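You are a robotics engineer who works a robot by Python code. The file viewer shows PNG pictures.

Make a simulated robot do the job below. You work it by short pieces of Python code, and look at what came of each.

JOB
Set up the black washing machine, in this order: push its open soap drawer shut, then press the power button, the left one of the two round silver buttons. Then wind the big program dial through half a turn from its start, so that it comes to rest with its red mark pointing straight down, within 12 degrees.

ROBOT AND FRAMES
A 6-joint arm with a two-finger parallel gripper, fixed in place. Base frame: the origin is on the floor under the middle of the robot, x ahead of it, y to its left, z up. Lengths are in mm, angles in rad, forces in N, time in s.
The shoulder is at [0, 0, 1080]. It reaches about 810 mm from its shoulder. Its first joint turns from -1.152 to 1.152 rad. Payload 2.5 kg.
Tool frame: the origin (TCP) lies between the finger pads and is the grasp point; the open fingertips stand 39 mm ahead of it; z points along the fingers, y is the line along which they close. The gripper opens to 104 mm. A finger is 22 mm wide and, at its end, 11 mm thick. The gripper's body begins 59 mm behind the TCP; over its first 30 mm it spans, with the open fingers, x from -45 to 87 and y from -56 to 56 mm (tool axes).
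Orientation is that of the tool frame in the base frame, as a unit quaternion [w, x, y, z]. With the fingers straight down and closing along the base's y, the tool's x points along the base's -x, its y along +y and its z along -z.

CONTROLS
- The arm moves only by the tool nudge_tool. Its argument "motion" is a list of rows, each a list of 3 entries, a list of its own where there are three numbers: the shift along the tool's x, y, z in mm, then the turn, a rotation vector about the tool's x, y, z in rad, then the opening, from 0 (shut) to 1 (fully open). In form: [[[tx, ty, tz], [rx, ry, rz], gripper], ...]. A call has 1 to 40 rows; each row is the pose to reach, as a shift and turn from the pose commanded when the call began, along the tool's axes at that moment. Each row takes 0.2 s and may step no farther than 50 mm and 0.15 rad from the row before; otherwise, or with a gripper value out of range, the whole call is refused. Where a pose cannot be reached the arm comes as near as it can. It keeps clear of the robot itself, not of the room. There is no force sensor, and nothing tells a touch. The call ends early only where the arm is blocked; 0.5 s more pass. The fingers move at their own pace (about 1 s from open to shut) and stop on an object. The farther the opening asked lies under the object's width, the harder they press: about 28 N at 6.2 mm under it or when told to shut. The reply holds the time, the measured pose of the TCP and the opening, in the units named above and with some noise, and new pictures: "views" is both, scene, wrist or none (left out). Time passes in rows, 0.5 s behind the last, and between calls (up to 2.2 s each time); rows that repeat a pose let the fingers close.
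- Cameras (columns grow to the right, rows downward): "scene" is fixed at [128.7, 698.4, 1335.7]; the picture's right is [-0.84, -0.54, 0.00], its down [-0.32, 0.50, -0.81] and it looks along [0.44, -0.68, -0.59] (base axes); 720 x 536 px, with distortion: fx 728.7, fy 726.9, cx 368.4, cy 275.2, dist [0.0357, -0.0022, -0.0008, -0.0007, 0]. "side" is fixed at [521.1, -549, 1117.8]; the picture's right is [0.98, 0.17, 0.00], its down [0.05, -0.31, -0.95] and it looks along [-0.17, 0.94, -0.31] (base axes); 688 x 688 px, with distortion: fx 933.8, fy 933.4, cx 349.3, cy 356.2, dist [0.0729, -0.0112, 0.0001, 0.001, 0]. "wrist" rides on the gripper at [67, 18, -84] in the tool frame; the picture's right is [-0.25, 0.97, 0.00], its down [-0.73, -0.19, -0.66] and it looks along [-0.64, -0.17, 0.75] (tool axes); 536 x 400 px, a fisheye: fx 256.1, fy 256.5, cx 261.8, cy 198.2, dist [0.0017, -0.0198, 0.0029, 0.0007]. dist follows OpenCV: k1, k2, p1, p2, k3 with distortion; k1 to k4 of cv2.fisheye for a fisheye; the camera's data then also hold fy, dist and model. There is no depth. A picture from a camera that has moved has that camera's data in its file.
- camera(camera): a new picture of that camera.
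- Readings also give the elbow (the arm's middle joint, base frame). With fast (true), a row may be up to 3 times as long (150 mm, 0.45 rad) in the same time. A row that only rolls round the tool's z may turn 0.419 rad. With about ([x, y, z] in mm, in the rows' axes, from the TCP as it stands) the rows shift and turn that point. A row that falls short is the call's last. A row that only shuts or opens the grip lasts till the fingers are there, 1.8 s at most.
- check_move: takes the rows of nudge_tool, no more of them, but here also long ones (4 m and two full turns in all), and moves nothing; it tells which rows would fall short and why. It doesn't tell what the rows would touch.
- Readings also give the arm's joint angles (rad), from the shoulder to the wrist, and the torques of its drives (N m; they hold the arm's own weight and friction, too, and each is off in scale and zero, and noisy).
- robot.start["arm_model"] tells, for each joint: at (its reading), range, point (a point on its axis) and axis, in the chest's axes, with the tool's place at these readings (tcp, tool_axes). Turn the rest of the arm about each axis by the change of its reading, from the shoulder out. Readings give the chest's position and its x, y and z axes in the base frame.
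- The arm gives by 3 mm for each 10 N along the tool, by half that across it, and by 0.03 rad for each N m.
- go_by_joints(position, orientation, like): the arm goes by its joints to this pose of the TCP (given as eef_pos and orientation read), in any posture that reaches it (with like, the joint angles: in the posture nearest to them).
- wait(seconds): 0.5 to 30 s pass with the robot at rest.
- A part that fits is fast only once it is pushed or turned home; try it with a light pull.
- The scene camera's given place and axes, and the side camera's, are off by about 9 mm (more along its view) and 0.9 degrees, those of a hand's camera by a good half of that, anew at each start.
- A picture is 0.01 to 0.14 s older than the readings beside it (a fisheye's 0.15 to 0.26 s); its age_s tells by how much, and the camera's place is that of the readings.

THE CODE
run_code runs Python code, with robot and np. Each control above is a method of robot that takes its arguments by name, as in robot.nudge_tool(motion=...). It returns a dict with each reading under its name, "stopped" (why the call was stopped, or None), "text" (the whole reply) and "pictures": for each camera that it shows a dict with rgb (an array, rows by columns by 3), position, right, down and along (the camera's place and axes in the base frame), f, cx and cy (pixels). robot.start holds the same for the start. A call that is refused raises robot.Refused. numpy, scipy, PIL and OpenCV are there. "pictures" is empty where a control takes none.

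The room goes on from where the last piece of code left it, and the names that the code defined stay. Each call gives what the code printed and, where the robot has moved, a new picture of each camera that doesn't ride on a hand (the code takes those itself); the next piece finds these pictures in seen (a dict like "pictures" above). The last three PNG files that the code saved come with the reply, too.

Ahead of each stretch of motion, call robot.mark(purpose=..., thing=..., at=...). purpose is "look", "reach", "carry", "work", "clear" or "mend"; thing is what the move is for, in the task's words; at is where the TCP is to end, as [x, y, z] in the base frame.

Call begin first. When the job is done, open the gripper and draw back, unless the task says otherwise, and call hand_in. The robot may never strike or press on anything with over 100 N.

Request:
begin()

```text
The code runs in /workdir/runs/start0.
t: 0.0
eef_pos: [416.3, -62.3, 969.7]
orientation: [0.0, 0.0, 1.0, 0.0]
finger_gap: 103.8
joint angles: [0.15, 0.579, 0.0, 1.733, -0.257, 0.967, -0.407]
joint torques: [-0.16, -8.91, -0.24, -3.36, 0.02, -0.08, 0.07]
elbow: [201.7, -30.0, 1340.0]
chest position: [-0.1, -0.4, 1080.3]
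chest axes: [[1.0, -0.0002, 0.0], [0.0002, 1.0, 0.0], [0.0, 0.0, 1.0]]
at 0 s; pictures: scene, side
```

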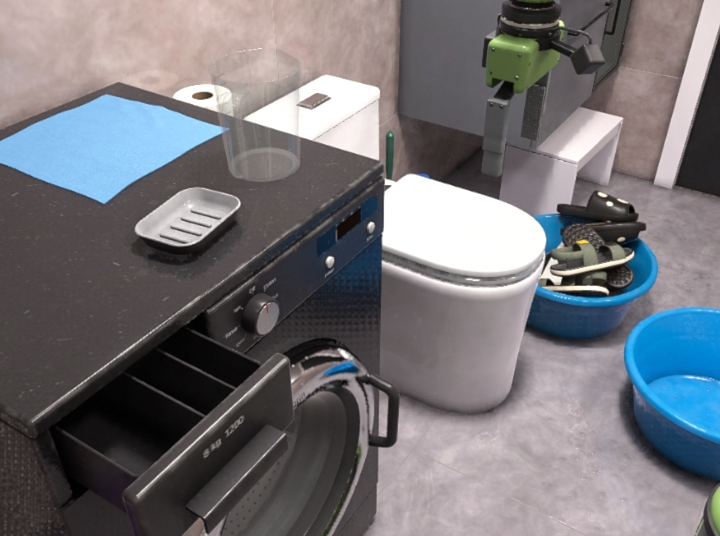

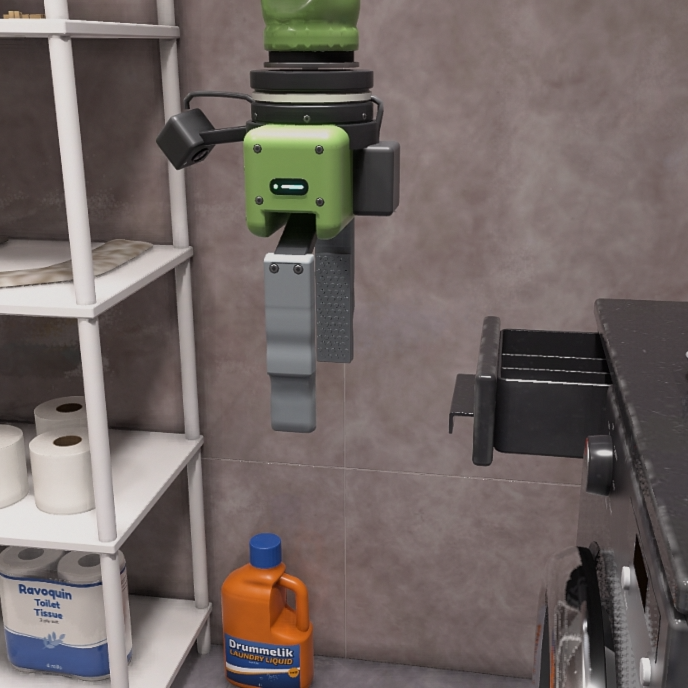

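```python
import json
from PIL import Image
s=robot.start
for k,v in s.items():
    if k!='pictures': print(k, v)
for k,p in s['pictures'].items():
    print(k,{a:b for a,b in p.items() if a!='rgb'})
w=robot.camera(camera='wrist')
print(w['text'])
for k,p in w['pictures'].items():
    print(k,{a:b for a,b in p.items() if a!='rgb'})
Image.fromarray(w['pictures']['wrist']['rgb']).resize((1072,800),Image.LANCZOS).save('w.png')
Image.fromarray(s['pictures']['scene']['rgb']).crop((100,160,420,536)).resize((1280,1504),Image.LANCZOS).save('a.png')
Image.fromarray(s['pictures']['side']['rgb']).crop((420,280,688,688)).resize((1072,1632),Image.LANCZOS).save('b.png')
```

```text
stopped None
text t: 0.0
eef_pos: [416.3, -62.3, 969.7]
orientation: [0.0, 0.0, 1.0, 0.0]
finger_gap: 103.8
joint angles: [0.15, 0.579, 0.0, 1.733, -0.257, 0.967, -0.407]
joint torques: [-0.16, -8.91, -0.24, -3.36, 0.02, -0.08, 0.07]
elbow: [201.7, -30.0, 1340.0]
chest position: [-0.1, -0.4, 1080.3]
chest axes: [[1.0, -0.0002, 0.0], [0.0002, 1.0, 0.0], [0.0, 0.0, 1.0]]
t 0.0
eef_pos [416.3, -62.3, 969.7]
orientation [0.0, 0.0, 1.0, 0.0]
finger_gap 103.8
joint angles [0.15, 0.579, 0.0, 1.733, -0.257, 0.967, -0.407]
joint torques [-0.16, -8.91, -0.24, -3.36, 0.02, -0.08, 0.07]
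elbow [201.7, -30.0, 1340.0]
chest position [-0.1, -0.4, 1080.3]
chest axes [[1.0, -0.0002, 0.0], [0.0002, 1.0, 0.0], [0.0, 0.0, 1.0]]
arm_model {'at': [0.15027, 0.57997, 0.0, 1.73346, -0.25621, 0.96604, -0.40719], 'range': [[-1.11701, 1.11701], [-1.46608, 2.05949], [0.0, 0.0], [0.03491, 2.56563], [-2.86234, 2.86234], [-2.86234, 2.86234], [-3.00197, 3.00197]], 'point': [[0.0, 0.0, -115.0], [0.0, 0.0, 0.0], [53.6, -8.1, 82.8], [201.4, -30.5, 261.0], [282.7, -42.8, 222.8], [416.4, -63.0, 98.6], [416.4, -63.0, 34.6]], 'axis': [[0.0, 0.0, -1.0], [0.1496, 0.9887, 0.0], [0.0, 0.0, 0.0], [0.1496, 0.9887, 0.0], [0.7284, -0.1102, -0.6763], [0.3429, 0.7953, -0.4999], [0.0003, 0.0002, -1.0]], 'slides': [False, False, False, False, False, False, False], 'tcp': [416.5, -63.0, -109.9], 'tool_axes': [[-1.0, -0.0002, -0.0003], [-0.0002, 1.0, 0.0002], [0.0003, 0.0002, -1.0]]}
scene {'position': array([ 128.7,  698.4, 1335.7]), 'right': array([-0.8388, -0.5444,  0.    ]), 'down': array([-0.3227,  0.4972, -0.8054]), 'along': array([ 0.4384, -0.6756, -0.5927]), 'f': 728.7, 'cx': 368.4, 'cy': 275.2, 'fy': 726.9, 'dist': array([ 0.0357, -0.0022, -0.0008, -0.0007,  0.    ]), 'model': 'radial', 'age_s': 0.054}
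wrist {'position': array([ 347.5,  -45.1, 1054.1]), 'right': array([0.2528, 0.9675, 0.0028]), 'down': array([ 0.7291, -0.1924,  0.6567]), 'along': array([ 0.6359, -0.1639, -0.7541]), 'f': 256.1, 'cx': 261.8, 'cy': 198.2, 'fy': 256.5, 'dist': array([ 0.0017, -0.0198,  0.0029,  0.0007]), 'model': 'fisheye', 'age_s': 0.241}
side {'position': array([ 521.1, -549. , 1117.8]), 'right': array([0.9848, 0.1737, 0.    ]), 'down': array([ 0.0543, -0.3081, -0.9498]), 'along': array([-0.165 ,  0.9354, -0.3129]), 'f': 933.8, 'cx': 349.3, 'cy': 356.2, 'fy': 933.4, 'dist': array([ 0.0729, -0.0112,  0.0001,  0.001 ,  0.    ]), 'model': 'radial', 'age_s': 0.05}
taken
wrist {'position': array([ 347.5,  -45.1, 1054.1]), 'right': array([0.2528, 0.9675, 0.0028]), 'down': array([ 0.7291, -0.1924,  0.6567]), 'along': array([ 0.6359, -0.1639, -0.7541]), 'f': 256.1, 'cx': 261.8, 'cy': 198.2, 'fy': 256.5, 'dist': array([ 0.0017, -0.0198,  0.0029,  0.0007]), 'model': 'fisheye', 'age_s': 0.241}
at 0 s; pictures: w.png, a.png, b.png
```

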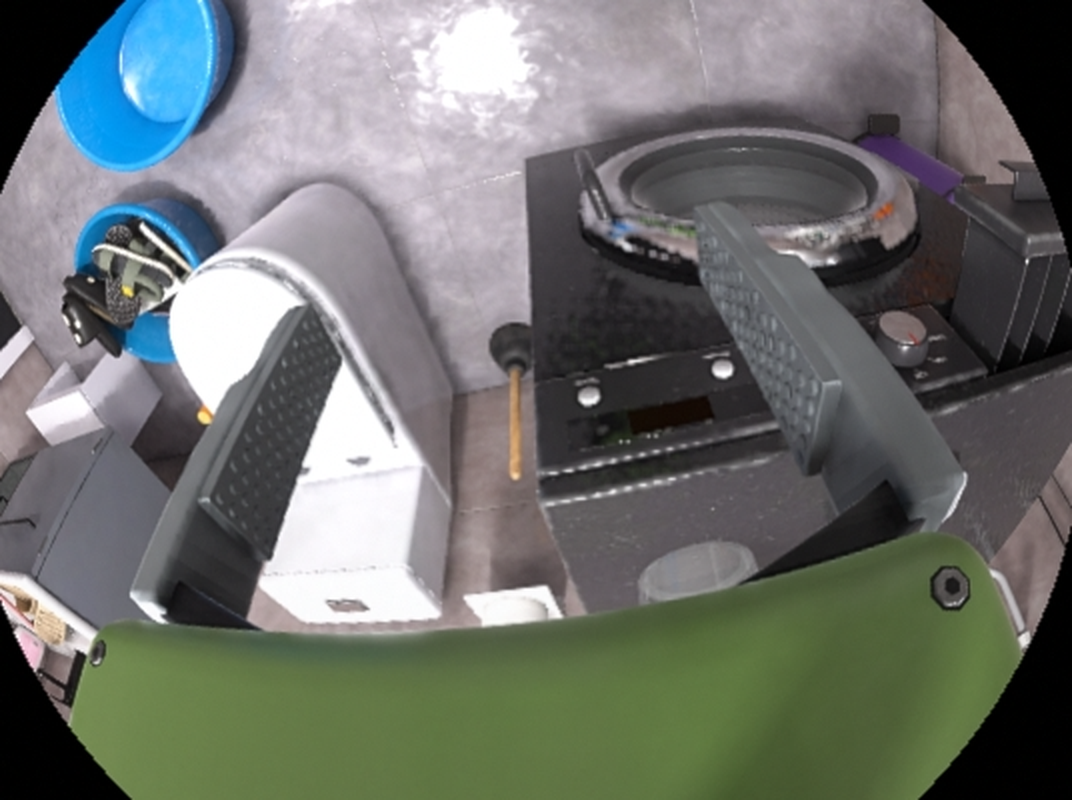

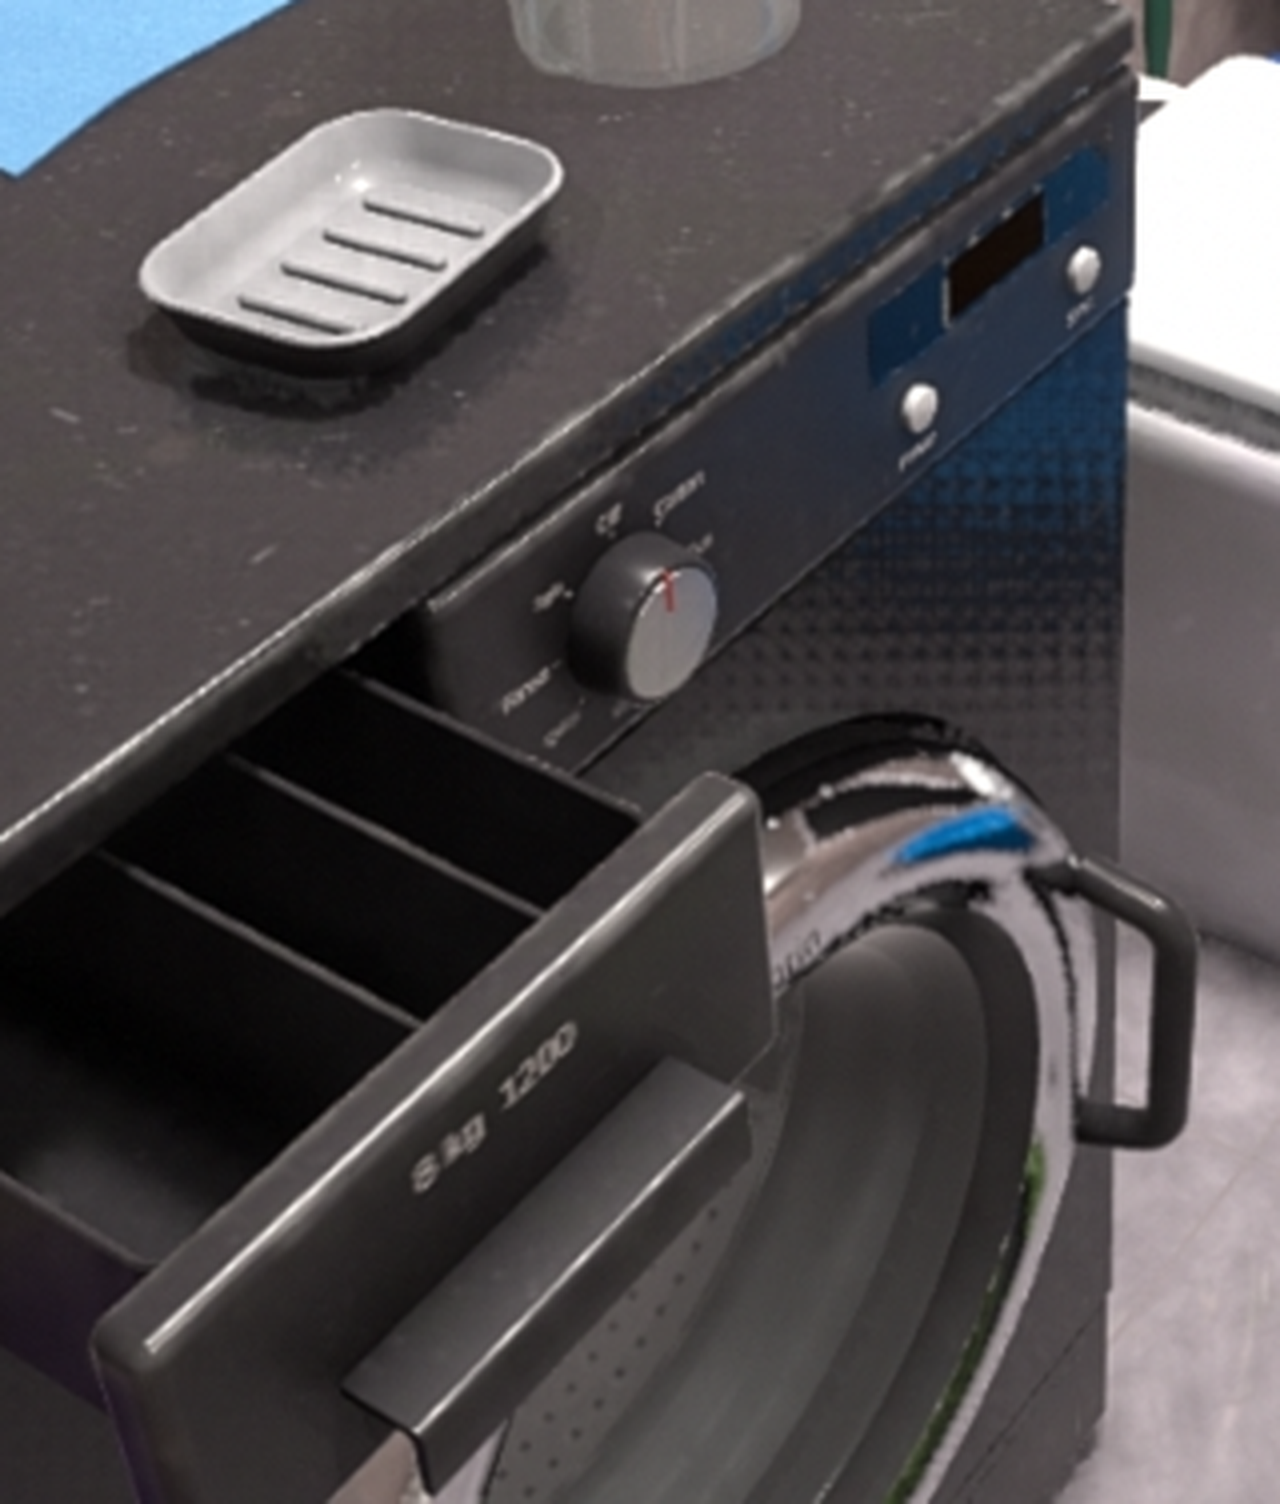

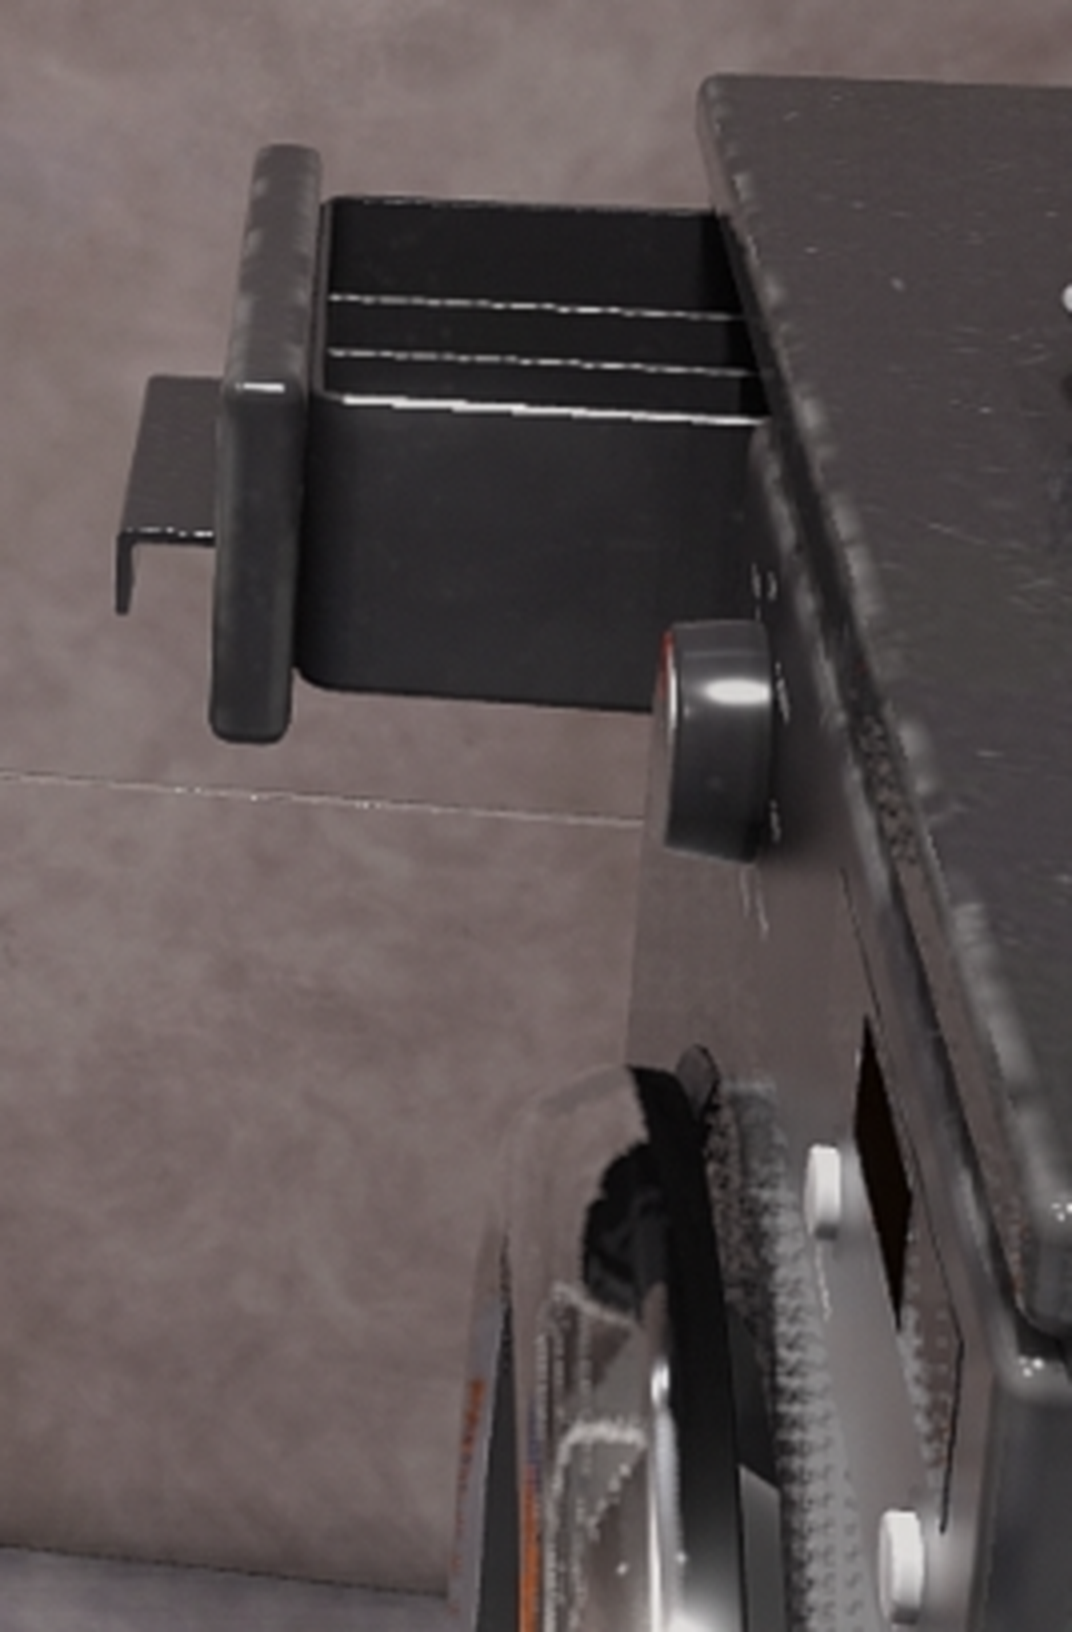

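```python
import cv2
from scipy.spatial.transform import Rotation as Rot
def Kmat(p): return np.array([[p['f'],0,p['cx']],[0,p['fy'],p['cy']],[0,0,1.]])
def Rcam(p):
    R=np.array([p['right'],p['down'],p['along']],float).T
    u,_,vt=np.linalg.svd(R); return u@vt
def ray(p,uv):
    uv=np.array(uv,float).reshape(1,1,2)
    if p['model']=='fisheye': n=cv2.fisheye.undistortPoints(uv,Kmat(p),np.array(p['dist'],float))
    else: n=cv2.undistortPoints(uv,Kmat(p),np.array(p['dist'],float))
    d=Rcam(p)@np.array([n[0,0,0],n[0,0,1],1.]); return np.array(p['position'],float), d/np.linalg.norm(d)
def proj(p,X):
    X=np.atleast_2d(np.array(X,float)); c=(X-p['position'])@Rcam(p)
    if p['model']=='fisheye':
        r=np.hypot(c[:,0],c[:,1]); th=np.arctan2(r,c[:,2]); k=p['dist']
        td=th*(1+k[0]*th**2+k[1]*th**4+k[2]*th**6+k[3]*th**8)
        return np.c_[p['f']*td*c[:,0]/r+p['cx'],p['fy']*td*c[:,1]/r+p['cy']]
    o,_=cv2.projectPoints(c.reshape(-1,1,3),np.zeros(3),np.zeros(3),Kmat(p),np.array(p['dist'],float)); return o.reshape(-1,2)
def tri(obs):
    A=np.zeros((3,3));b=np.zeros(3);rs=[]
    for p,uv in obs:
        o,d=ray(p,uv);M=np.eye(3)-np.outer(d,d);A+=M;b+=M@o;rs.append((o,M))
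    X=np.linalg.solve(A,b); return X,[round(float(np.linalg.norm(M@(X-o))),1) for o,M in rs]
np.set_printoptions(precision=3,suppress=True)
SC=s['pictures']['scene'];SI=s['pictures']['side'];W0=w['pictures']['wrist']
a=lambda x,y:(100+(x+.5)/4-.5,160+(y+.5)/4-.5)
b=lambda x,y:(420+(x+.5)/4-.5,280+(y+.5)/4-.5)
c=lambda x,y:((x+.5)/2-.5,(y+.5)/2-.5)
pts={'dial':[(SC,a(671,634)),(SI,b(664,737)),(W0,c(902,328))],
'power':[(SC,a(922,408)),(SI,b(813,1192)),(W0,c(722,367))],
'start':[(SC,a(1085,270)),(SI,b(888,1568)),(W0,c(589,394))],
'drawer_top_right':[(SC,a(728,785)),(SI,b(260,385))],
'drawer_top_left':[(SC,a(125,1345)),(SI,b(287,150))],
'handle_top_right':[(SC,a(742,1095)),(SI,b(120,533))],
'handle_top_left':[(SC,a(413,1432)),(SI,b(150,378))],
'top_left':[(SC,(31,424)),(SI,b(708,80))],
'top_right':[(SC,(381,164)),(SI,b(1055,1215)),(W0,c(545,503))],
}
for k,o in pts.items():
    print(k,tri(o), tri(o[:2])[0])
print(proj(SC,s['eef_pos']),proj(SI,s['eef_pos']))
Image.fromarray(SC['rgb']).crop((450,0,630,200)).resize((900,1000),Image.LANCZOS).save('a.png')
Image.fromarray(SI['rgb']).crop((140,60,420,450)).resize((840,1170),Image.LANCZOS).save('b.png')
```

```text
dial (array([591.418, 202.593, 779.046]), [2.3, 2.7, 4.6]) [592.205 204.158 781.305]
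power (array([608.351,  48.013, 763.634]), [3.8, 3.4, 6.1]) [609.341  51.553 766.017]
start (array([608.62 , -56.193, 763.881]), [4.6, 3.4, 6.6]) [609.977 -51.672 765.616]
drawer_top_right (array([502.74 , 284.254, 827.292]), [0.4, 0.4]) [502.74  284.254 827.292]
drawer_top_left (array([501.836, 485.838, 827.439]), [0.5, 0.5]) [501.836 485.838 827.439]
handle_top_right (array([469.174, 326.722, 771.232]), [0.6, 0.6]) [469.174 326.722 771.232]
handle_top_left (array([469.15 , 444.22 , 771.896]), [0.9, 0.9]) [469.15  444.22  771.896]
top_left (array([615.068, 490.154, 851.449]), [0.9, 0.9]) [615.068 490.154 851.449]
top_right (array([618.275, -95.949, 848.38 ]), [4.0, 3.4, 5.0]) [618.635 -89.979 848.948]
[[515.786 125.21 ]] [[315.71  329.237]]
at 0 s; pictures: a.png, b.png
```

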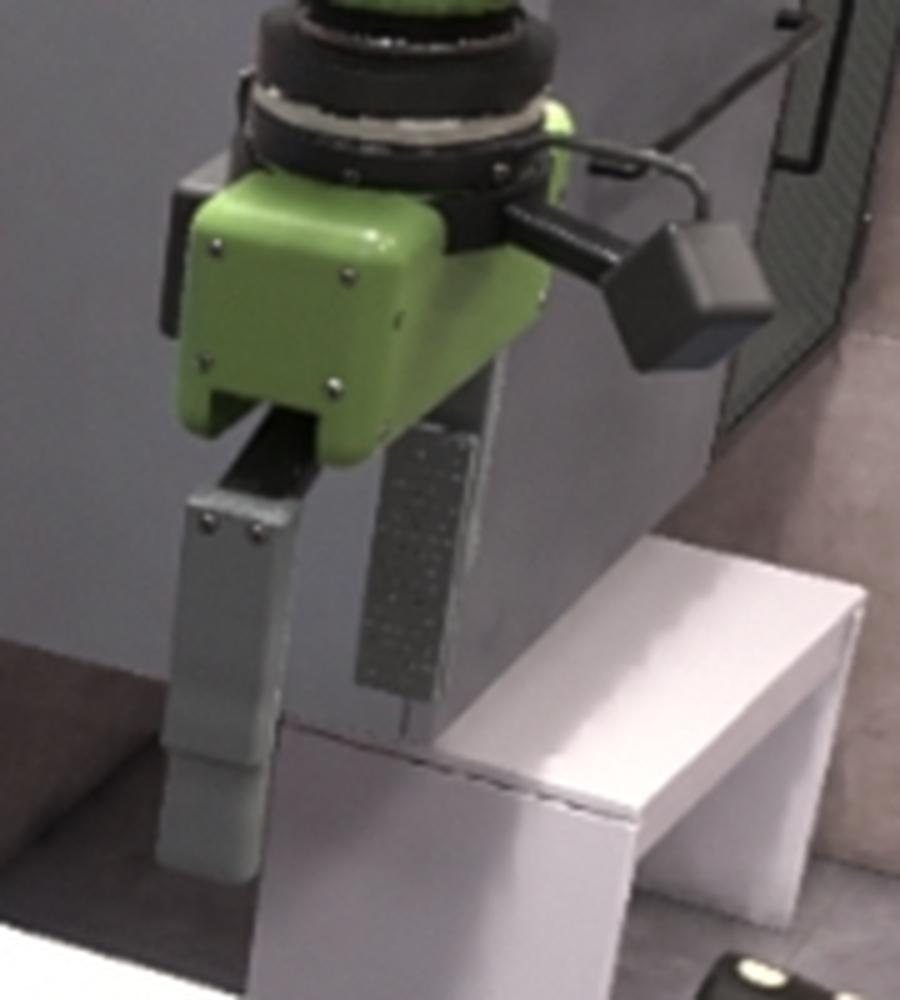

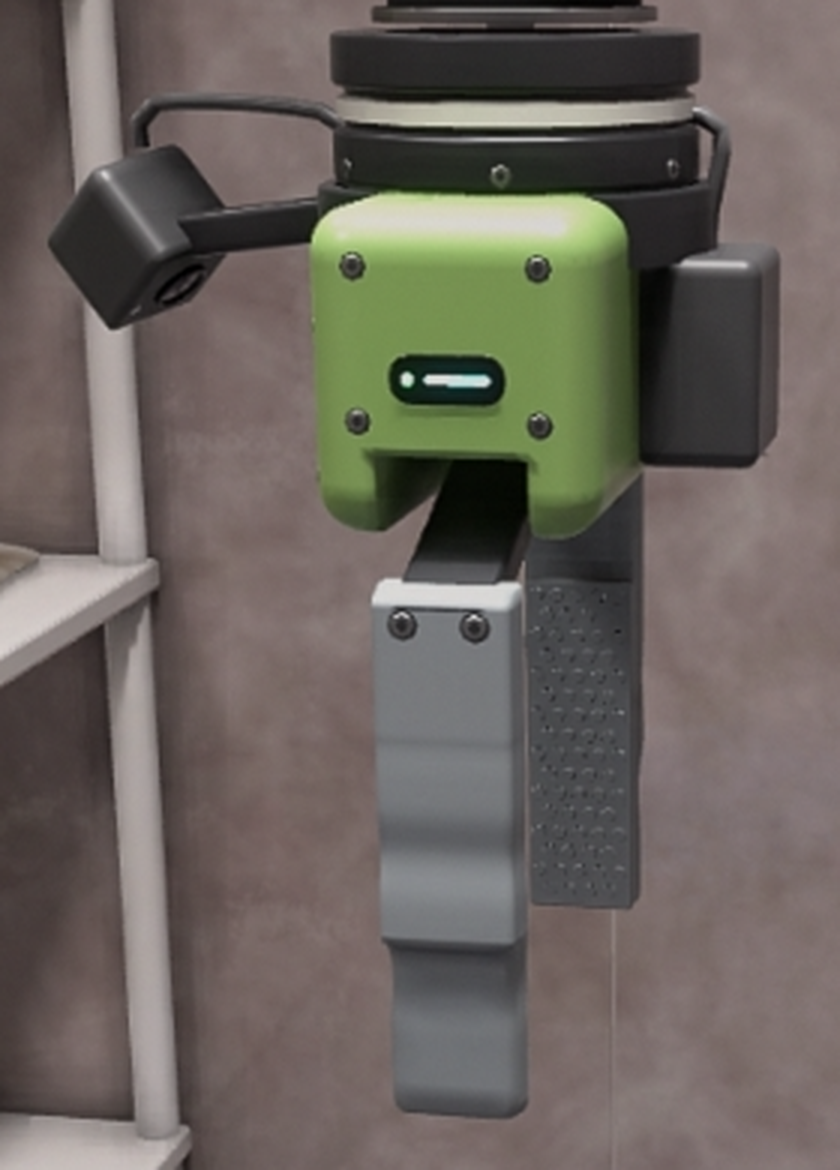

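```python
def Rq(q): return Rot.from_quat([q[1],q[2],q[3],q[0]]).as_matrix()
P0=np.array(s['eef_pos']);R0=Rq(s['orientation'])
def tips(P,R,gap,zt=39):
    L=[]
    for sy in(-1,1):
        for yy in (gap/2,gap/2+11):
            for sx in(-11,11): L.append(P+R@np.array([sx,sy*yy,zt]))
    return np.array(L)
def overlay(p,X,box,sc,fn,gain=1.0):
    im=Image.fromarray(p['rgb']).crop(box).resize(((box[2]-box[0])*sc,(box[3]-box[1])*sc),Image.LANCZOS)
    im=np.array(im)
    if gain!=1: im=(255*(im/255.)**(1/gain)).astype(np.uint8)
    if X is not None:
        for u,v in proj(p,X):
            cv2.circle(im,(int(round((u-box[0]+.5)*sc-.5)),int(round((v-box[1]+.5)*sc-.5))),3,(255,0,0),-1)
    Image.fromarray(im).save(fn)
T=tips(P0,R0,103.8)
overlay(SC,T,(460,80,570,200),8,'a.png');overlay(SI,T,(250,330,370,450),8,'b.png');overlay(W0,T,(100,70,420,220),4,'w.png')
am=s['arm_model'];q0=np.array(am['at']);AX=np.array(am['axis']);PT=np.array(am['point'])+[0,0,1080]
TA=np.array(am['tool_axes']).T;TC=np.array(am['tcp'])+[0,0,1080];RNG=np.array(am['range'])
def fk(q,full=False):
    R=np.eye(3);t=np.zeros(3);pts=[]
    for i in range(7):
        pts.append(R@PT[i]+t)
        if i==2: continue
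        Ri=Rot.from_rotvec(AX[i]/np.linalg.norm(AX[i])*(q[i]-q0[i])).as_matrix()
        t=t+R@(PT[i]-Ri@PT[i]);R=R@Ri
    return (R@TC+t,R@TA,pts) if full else (R@TC+t,R@TA)
from scipy.optimize import least_squares
idx=[0,1,3,4,5,6]
def ik(P,R,qi):
    def f(x):
        q=np.zeros(7);q[idx]=x;p,r=fk(q)
        return np.r_[p-P,300*Rot.from_matrix(r@R.T).as_rotvec()]
    r=least_squares(f,np.clip(np.array(qi)[idx],RNG[idx,0]+1e-4,RNG[idx,1]-1e-4),bounds=(RNG[idx,0],RNG[idx,1]))
    q=np.zeros(7);q[idx]=r.x;return q,np.linalg.norm(r.fun)
def ori(yaw,pitch,roll):
    # tool z toward +x turned by yaw (left), pitched down; roll 0: camera below; roll + = clockwise as the robot sees it
    base=np.array([[0,0,1],[0,1,0],[-1,0,0.]])
    return Rot.from_euler('z',yaw,degrees=True).as_matrix()@Rot.from_euler('y',pitch,degrees=True).as_matrix()@base@Rot.from_euler('z',roll,degrees=True).as_matrix()
print(ori(0,90,0))
for name,tip,o in [('d0',(480,385,800),(15,35,0)),('d1',(620,385,800),(15,35,0)),('d1',(620,385,800),(10,25,0)),('d1',(620,385,800),(0,30,0)),('b',(612,50,765),(0,15,0)),('b',(612,50,765),(0,0,0)),('k',(610,203,780),(0,0,0)),('k',(610,203,780),(0,0,-90)),('k',(610,203,780),(0,0,90)),('k',(610,203,780),(0,0,179))]:
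    R=ori(*o);P=np.array(tip)-R[:,2]*39
    print(name,o,ik(P,R,q0))
```

```text
[[-1.  0.  0.]
 [ 0.  1.  0.]
 [-0.  0. -1.]]
d0 (15, 35, 0) (array([-0.864,  1.169,  0.   ,  1.603,  1.037, -0.789, -0.126]), np.float64(4.051368169199765e-13))
d1 (15, 35, 0) (array([-0.665,  1.384,  0.   ,  0.976,  1.287, -0.41 , -0.817]), np.float64(5.954978699522431e-13))
d1 (10, 25, 0) (array([-0.714,  1.455,  0.   ,  0.974,  1.159, -0.691, -0.465]), np.float64(7.174505834978799e-13))
d1 (0, 30, 0) (array([-0.759,  1.517,  0.   ,  0.726,  1.763, -0.742, -0.935]), np.float64(2.0567256666778883e-12))
b (0, 15, 0) (array([-0.133,  1.438,  0.   ,  1.636,  0.562, -1.474,  0.417]), np.float64(7.378991083253143e-12))
b (0, 0, 0) (array([-0.136,  1.629,  0.   ,  1.465,  0.72 , -1.846,  0.577]), np.float64(3.0049962847296225e-13))
k (0, 0, 0) (array([-0.51 ,  1.618,  0.   ,  1.297,  1.015, -1.644,  0.382]), np.float64(1.4701293544887373e-12))
k (0, 0, -90) (array([-0.51 ,  1.618,  0.   ,  1.298,  1.015, -1.644, -1.189]), np.float64(9.292743339284278e-13))
k (0, 0, 90) (array([-0.51 ,  1.618,  0.   ,  1.298,  1.015, -1.644,  1.953]), np.float64(3.4658322252389816e-13))
k (0, 0, 179) (array([-0.411,  1.617,  0.   ,  1.404,  2.862,  1.812, -0.623]), np.float64(45.95246126448665))
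at 0 s; pictures: a.png, b.png, w.png
```

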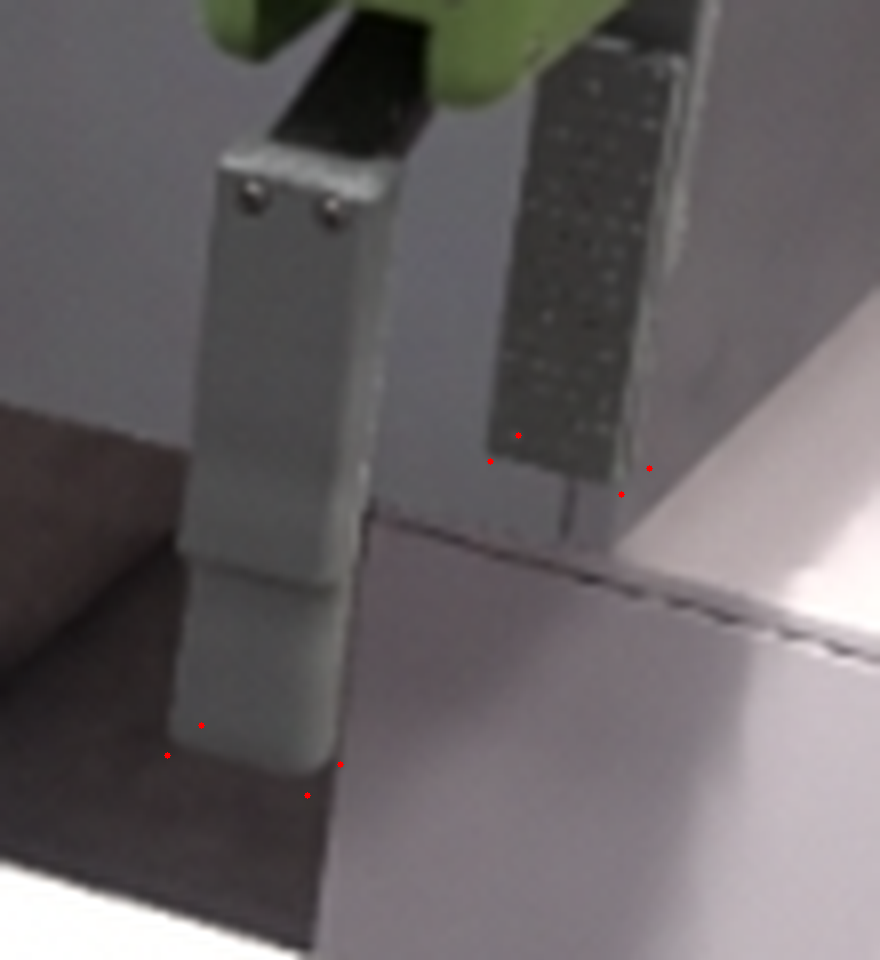

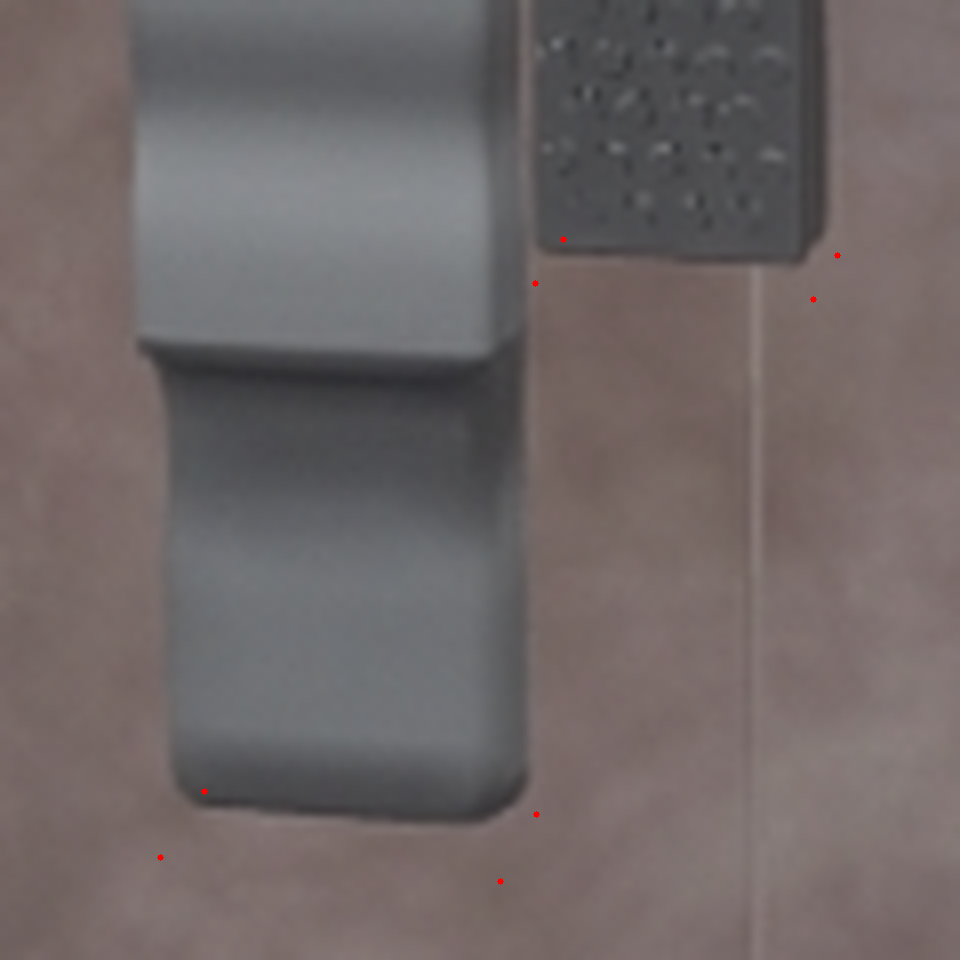

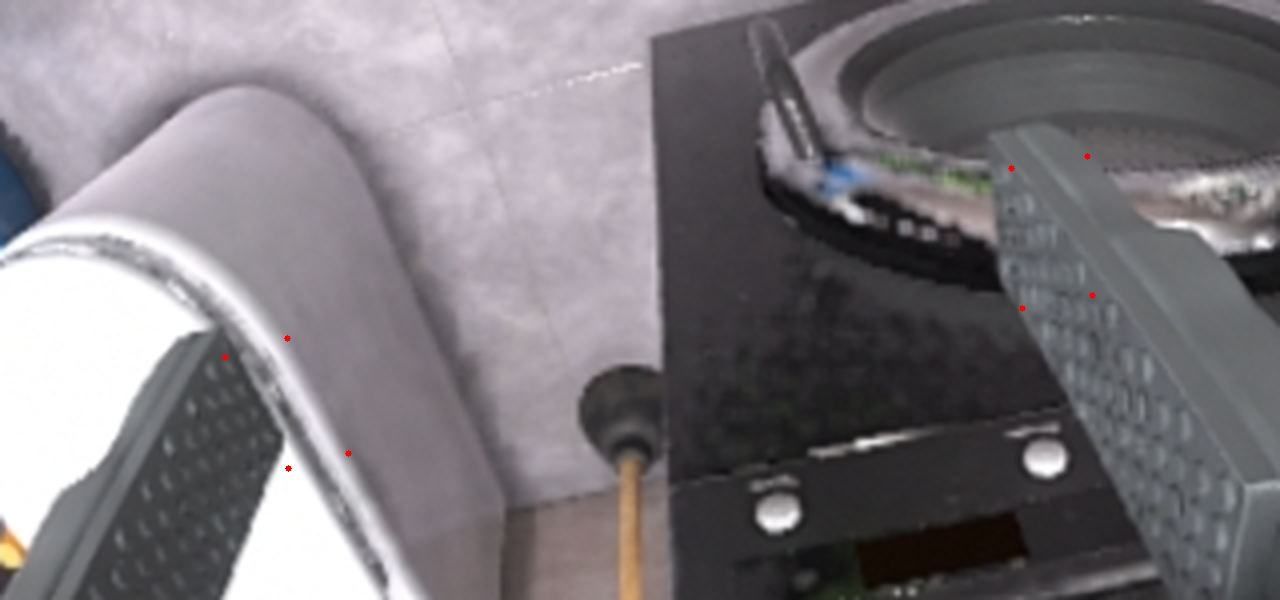

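```python
def rows_from(poses,grips,Pc,Rc):
    return [[[float(x) for x in Rc.T@(P-Pc)],[float(x) for x in Rot.from_matrix(Rc.T@R).as_rotvec()],float(g)] for (P,R),g in zip(poses,grips)]
def steps(poses,Pc,Rc):
    out=[];pp,rr=Pc,Rc
    for P,R in poses:
        out.append((np.linalg.norm(P-pp),Rot.from_matrix(rr.T@R).magnitude()));pp,rr=P,R
    return np.array(out)
def bez(C,t):
    C=[np.array(x,float) for x in C]
    while len(C)>1: C=[(1-t)*C[i]+t*C[i+1] for i in range(len(C)-1)]
    return C[0]
Rd=ori(14,25,0);tipd=np.array([452,385,797.]);Pd=tipd-39*Rd[:,2]
qd,e=ik(Pd,Rd,[-.8,1.2,0,1.5,1,-.8,0]);print(qd,e)
C=[P0+39*R0[:,2],(425,150,905),(415,340,825),tipd]
N=18;poses=[];qq=q0.copy()
ss=lambda t:0.5*t+0.5*(3*t*t-2*t**3)
for i in range(1,N+1):
    t=ss(i/N);tip=bez(C,t);qw=q0+(qd-q0)*t
    def f(x):
        q=qw.copy();q[[0,1,3]]=x;p,r=fk(q);return p+39*r[:,2]-tip
    r=least_squares(f,qq[[0,1,3]]);qq=qw.copy();qq[[0,1,3]]=r.x
    poses.append(fk(qq));print(i,tip,qq,poses[-1][1][:,2])
print(steps(poses,P0,R0).T)
rows1=rows_from(poses,[max(0,1-(i+1)/8) for i in range(N)],P0,R0)
r=robot.check_move(motion=rows1);print(r['text'])
```

```text
[-0.954  1.245  0.     1.683  1.105 -1.147  0.145] 5.816119490703976e-13
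1 [417.085 -41.843 928.049] [ 0.11   0.564  0.     1.779 -0.212  0.898 -0.389] [ 0.03   0.014 -0.999]
2 [417.926 -16.397 924.274] [ 0.06   0.549  0.     1.83  -0.157  0.812 -0.367] [ 0.067  0.031 -0.997]
3 [418.743  13.181 919.245] [-0.     0.537  0.     1.882 -0.092  0.712 -0.341] [ 0.11   0.053 -0.992]
4 [419.492  45.976 912.886] [-0.071  0.533  0.     1.933 -0.019  0.598 -0.311] [ 0.157  0.077 -0.985]
5 [420.169  81.029 905.21 ] [-0.149  0.54   0.     1.977  0.061  0.473 -0.278] [ 0.206  0.103 -0.973]
6 [420.817 117.346 896.319] [-0.234  0.558  0.     2.012  0.147  0.34  -0.243] [ 0.258  0.13  -0.957]
7 [421.519 153.931 886.411] [-0.323  0.588  0.     2.035  0.237  0.2   -0.207] [ 0.311  0.156 -0.938]
8 [422.384 189.813 875.763] [-0.414  0.629  0.     2.046  0.33   0.056 -0.169] [ 0.367  0.179 -0.913]
9 [423.538 224.088 864.712] [-0.502  0.681  0.     2.045  0.424 -0.091 -0.131] [ 0.425  0.199 -0.883]
10 [425.098 255.953 853.629] [-0.587  0.741  0.     2.031  0.519 -0.237 -0.093] [ 0.486  0.215 -0.847]
11 [427.162 284.752 842.883] [-0.665  0.806  0.     2.006  0.612 -0.381 -0.055] [ 0.549  0.227 -0.805]
12 [429.781 310.002 832.819] [-0.735  0.876  0.     1.972  0.702 -0.521 -0.018] [ 0.611  0.236 -0.756]
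13 [432.95  331.419 823.724] [-0.795  0.946  0.     1.93   0.788 -0.654  0.017] [ 0.671  0.24  -0.701]
14 [436.594 348.928 815.806] [-0.845  1.017  0.     1.881  0.868 -0.779  0.049] [ 0.727  0.241 -0.643]
15 [440.567 362.661 809.186] [-0.885  1.084  0.     1.83   0.941 -0.893  0.079] [ 0.777  0.239 -0.583]
16 [444.65  372.933 803.891] [-0.916  1.146  0.     1.777  1.006 -0.993  0.105] [ 0.819  0.234 -0.524]
17 [448.566 380.2   799.866] [-0.939  1.2    0.     1.727  1.061 -1.079  0.128] [ 0.854  0.227 -0.469]
18 [452. 385. 797.] [-0.954  1.245  0.     1.683  1.105 -1.147  0.145] [ 0.879  0.219 -0.423]
[[20.108 25.07  29.223 32.547 35.004 36.558 37.183 36.878 35.674 33.645
  30.914 27.645 24.032 20.286 16.609 13.167 10.066  7.326]
 [ 0.042  0.05   0.057  0.062  0.065  0.067  0.068  0.07   0.072  0.075
   0.078  0.08   0.082  0.081  0.078  0.073  0.065  0.054]]
every row is in reach
at 0 s; pictures: scene, side
```

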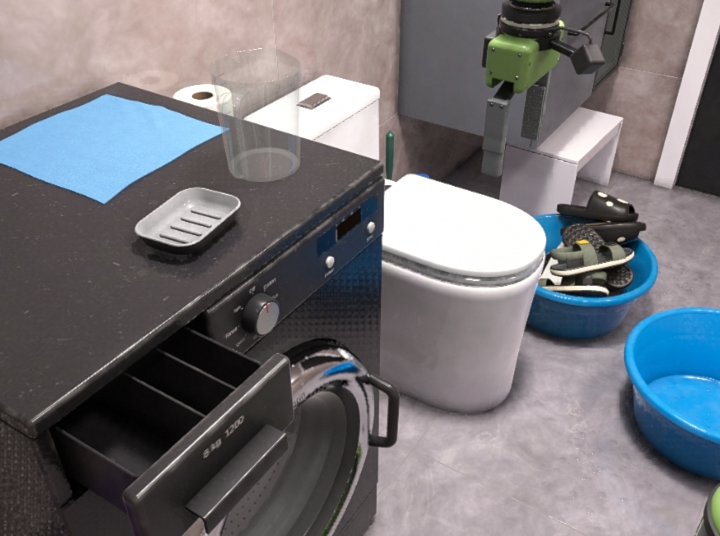

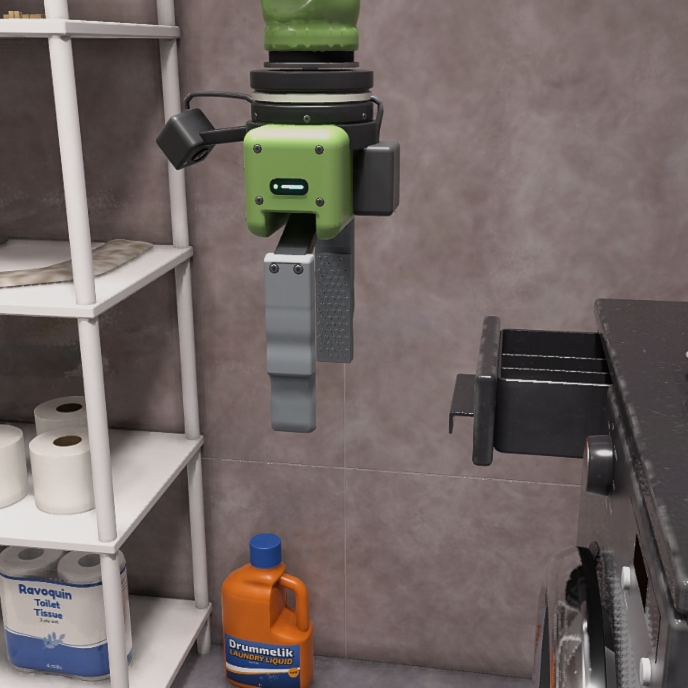

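```python
robot.mark(purpose='reach',thing='soap drawer',at=[float(x) for x in Pd])
r1=robot.nudge_tool(motion=rows1,views='wrist');print(r1['text'])
Pc,Rc=poses[-1]
W1=r1['pictures']['wrist']
SI1=robot.camera(camera='side')['pictures']['side'];SC1=robot.camera(camera='scene')['pictures']['scene']
P1=np.array(r1['eef_pos']);R1=Rq(r1['orientation']);print(Pc,P1,Rot.from_matrix(Rc.T@R1).as_rotvec())
T=tips(P1,R1,0)
overlay(SI1,T,(340,280,540,480),5,'b.png',1.3);overlay(SC1,T,(220,300,460,536),4,'a.png',1.3);overlay(W1,T,(0,0,536,400),2,'w.png',1.3)
```

```text
t: 4.1
eef_pos: [417.5, 375.9, 813.9]
orientation: [0.533, -0.104, 0.837, 0.068]
finger_gap: 0.1
joint angles: [-0.953, 1.243, 0.0, 1.689, 1.1, -1.152, 0.152]
joint torques: [-0.06, -10.65, -0.05, -2.07, -0.24, -1.21, 0.12]
elbow: [186.0, 262.1, 1160.7]
joints allow a turn about the tool's z of: [2.793, -3.142]
chest position: [-0.1, -0.4, 1080.3]
chest axes: [[1.0, 0.0, 0.0], [0.0, 1.0, 0.0], [0.0, 0.0, 1.0]]
[417.704 376.449 813.482] [417.5 375.9 813.9] [-0.006  0.     0.001]
at 4 s; pictures: scene, side, b.png, a.png, w.png
```

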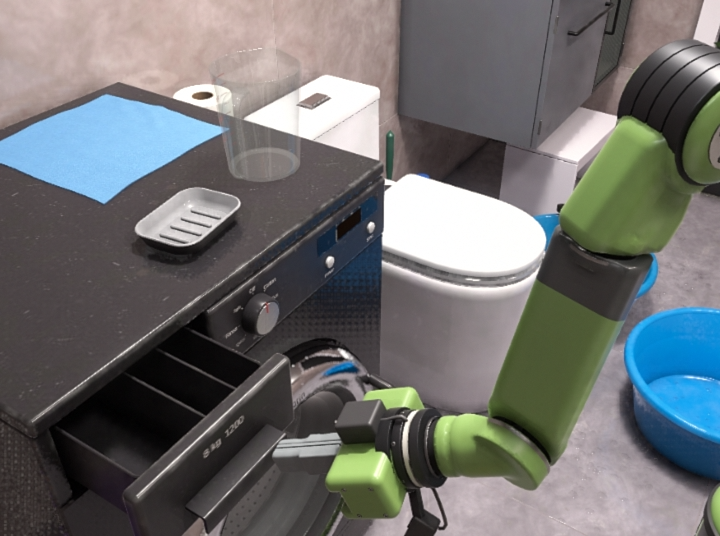

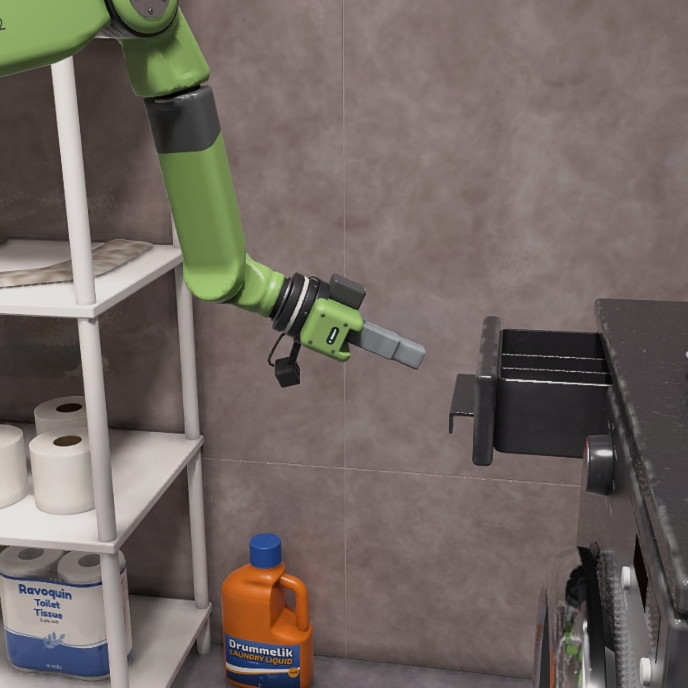

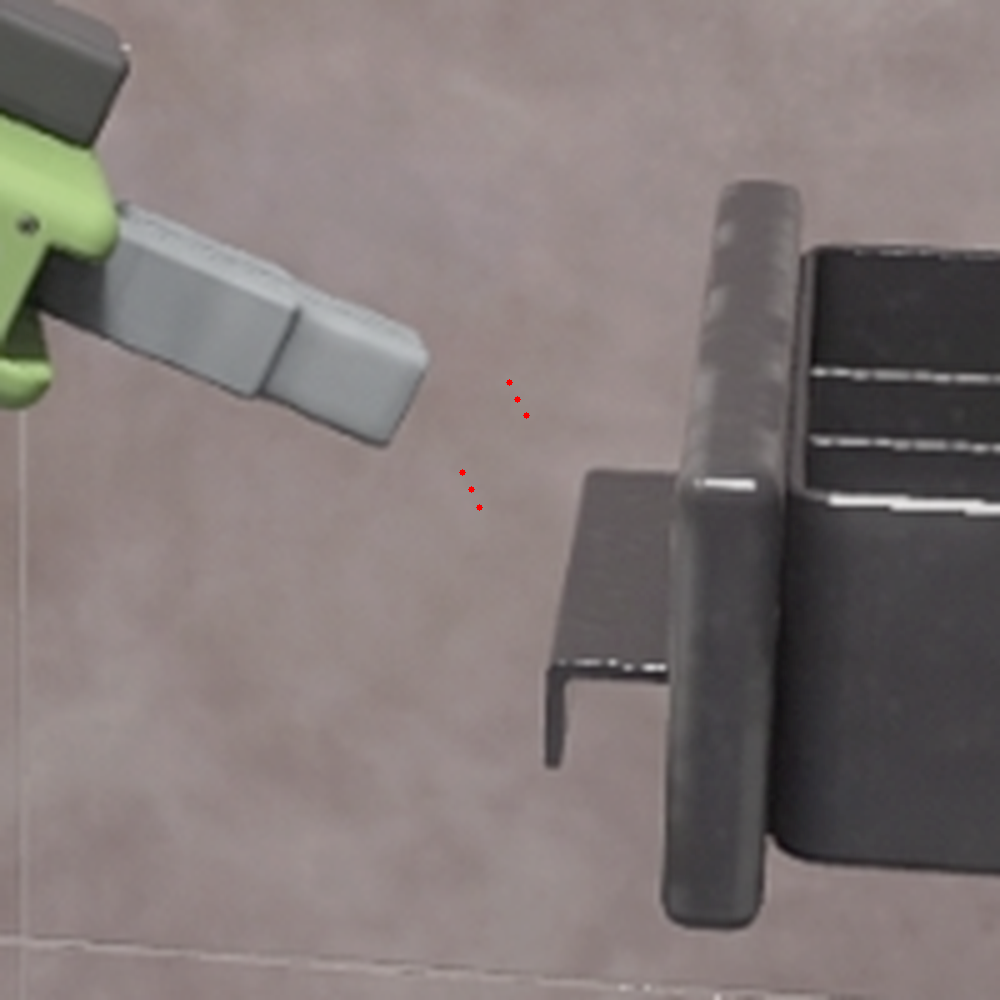

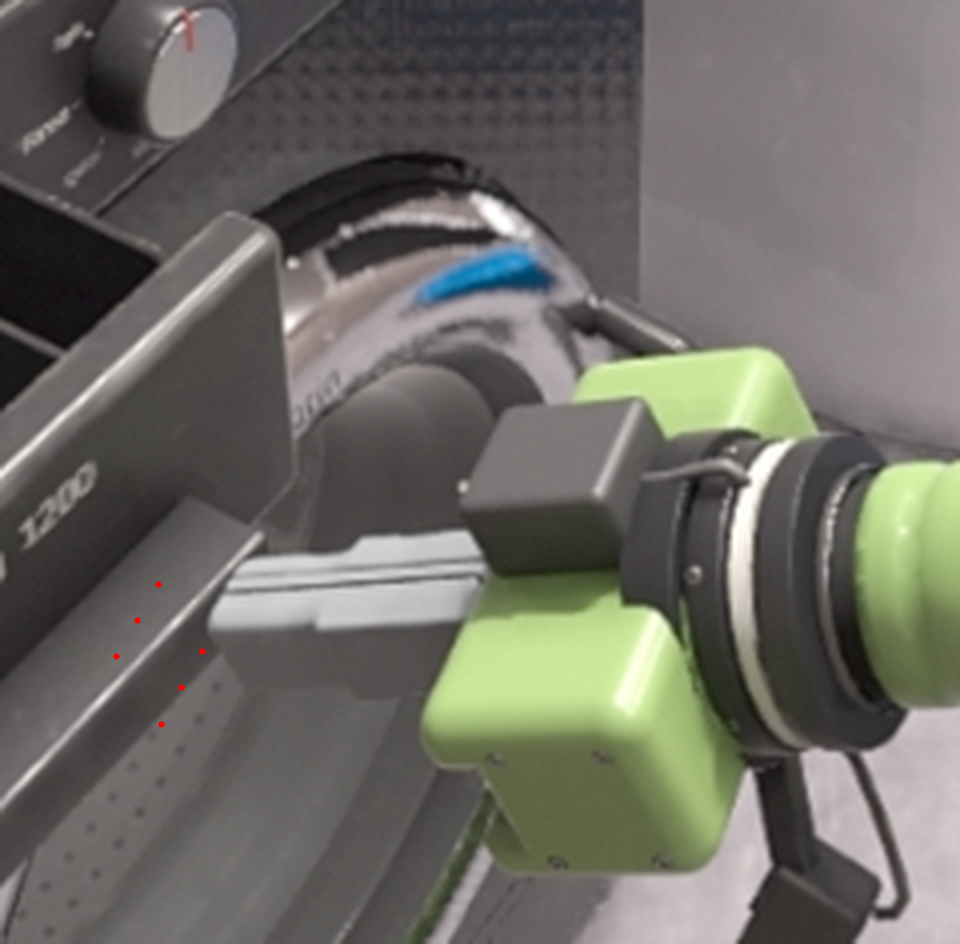

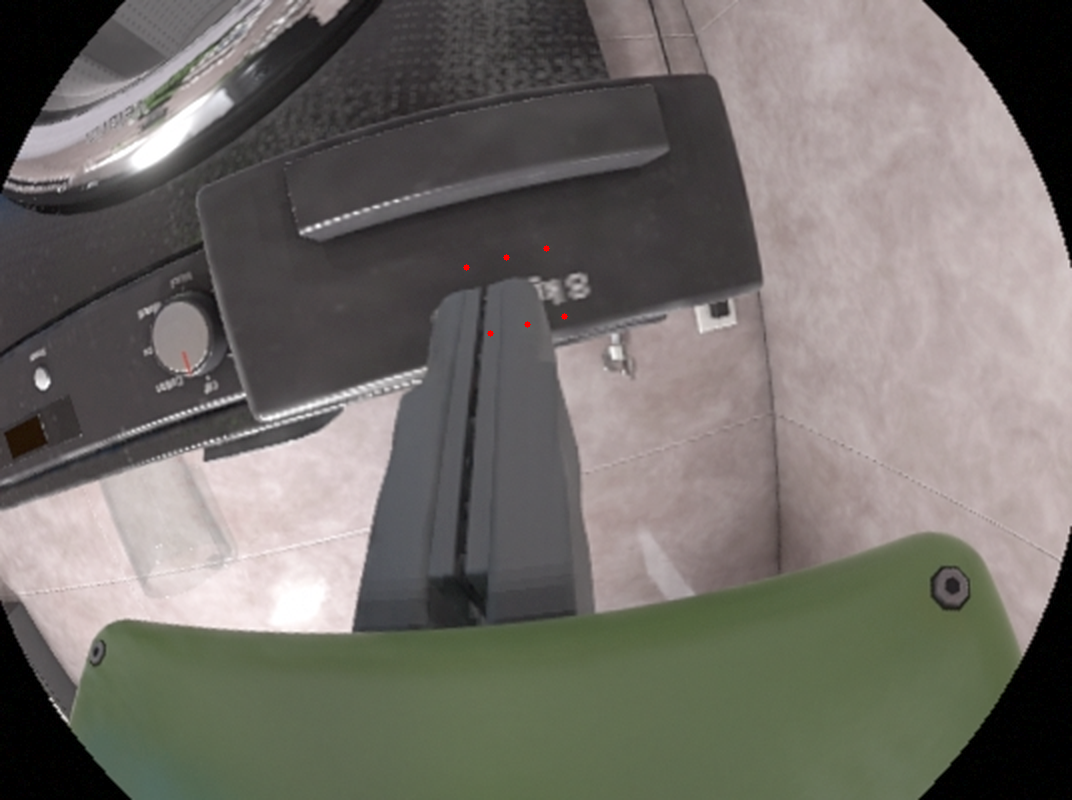

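```python
def grid(p,box,sc,fn,gain=1.0,X=None,step=10):
    im=np.array(Image.fromarray(p['rgb']).crop(box).resize(((box[2]-box[0])*sc,(box[3]-box[1])*sc),Image.BICUBIC))
    if gain!=1: im=(255*(im/255.)**(1/gain)).astype(np.uint8)
    for u in range(-(-box[0]//step)*step,box[2],step):
        x=int((u-box[0]+.5)*sc);cv2.line(im,(x,0),(x,8),(255,255,0),1);cv2.putText(im,str(u),(x-12,20),0,.35,(255,255,0),1)
    for v in range(-(-box[1]//step)*step,box[3],step):
        y=int((v-box[1]+.5)*sc);cv2.line(im,(0,y),(8,y),(255,255,0),1);cv2.putText(im,str(v),(10,y+4),0,.35,(255,255,0),1)
    if X is not None:
        for u,v in proj(p,X):
            cv2.circle(im,(int(round((u-box[0]+.5)*sc-.5)),int(round((v-box[1]+.5)*sc-.5))),2,(0,255,0),-1)
    Image.fromarray(im).save(fn)
grid(W1,(0,70,200,240),6,'w.png',1.4)
grid(W1,(200,20,400,190),6,'a.png',1.4)
grid(W0,(270,130,490,230),6,'b.png',1.4)
```

```text
at 4 s; pictures: w.png, a.png, b.png
```

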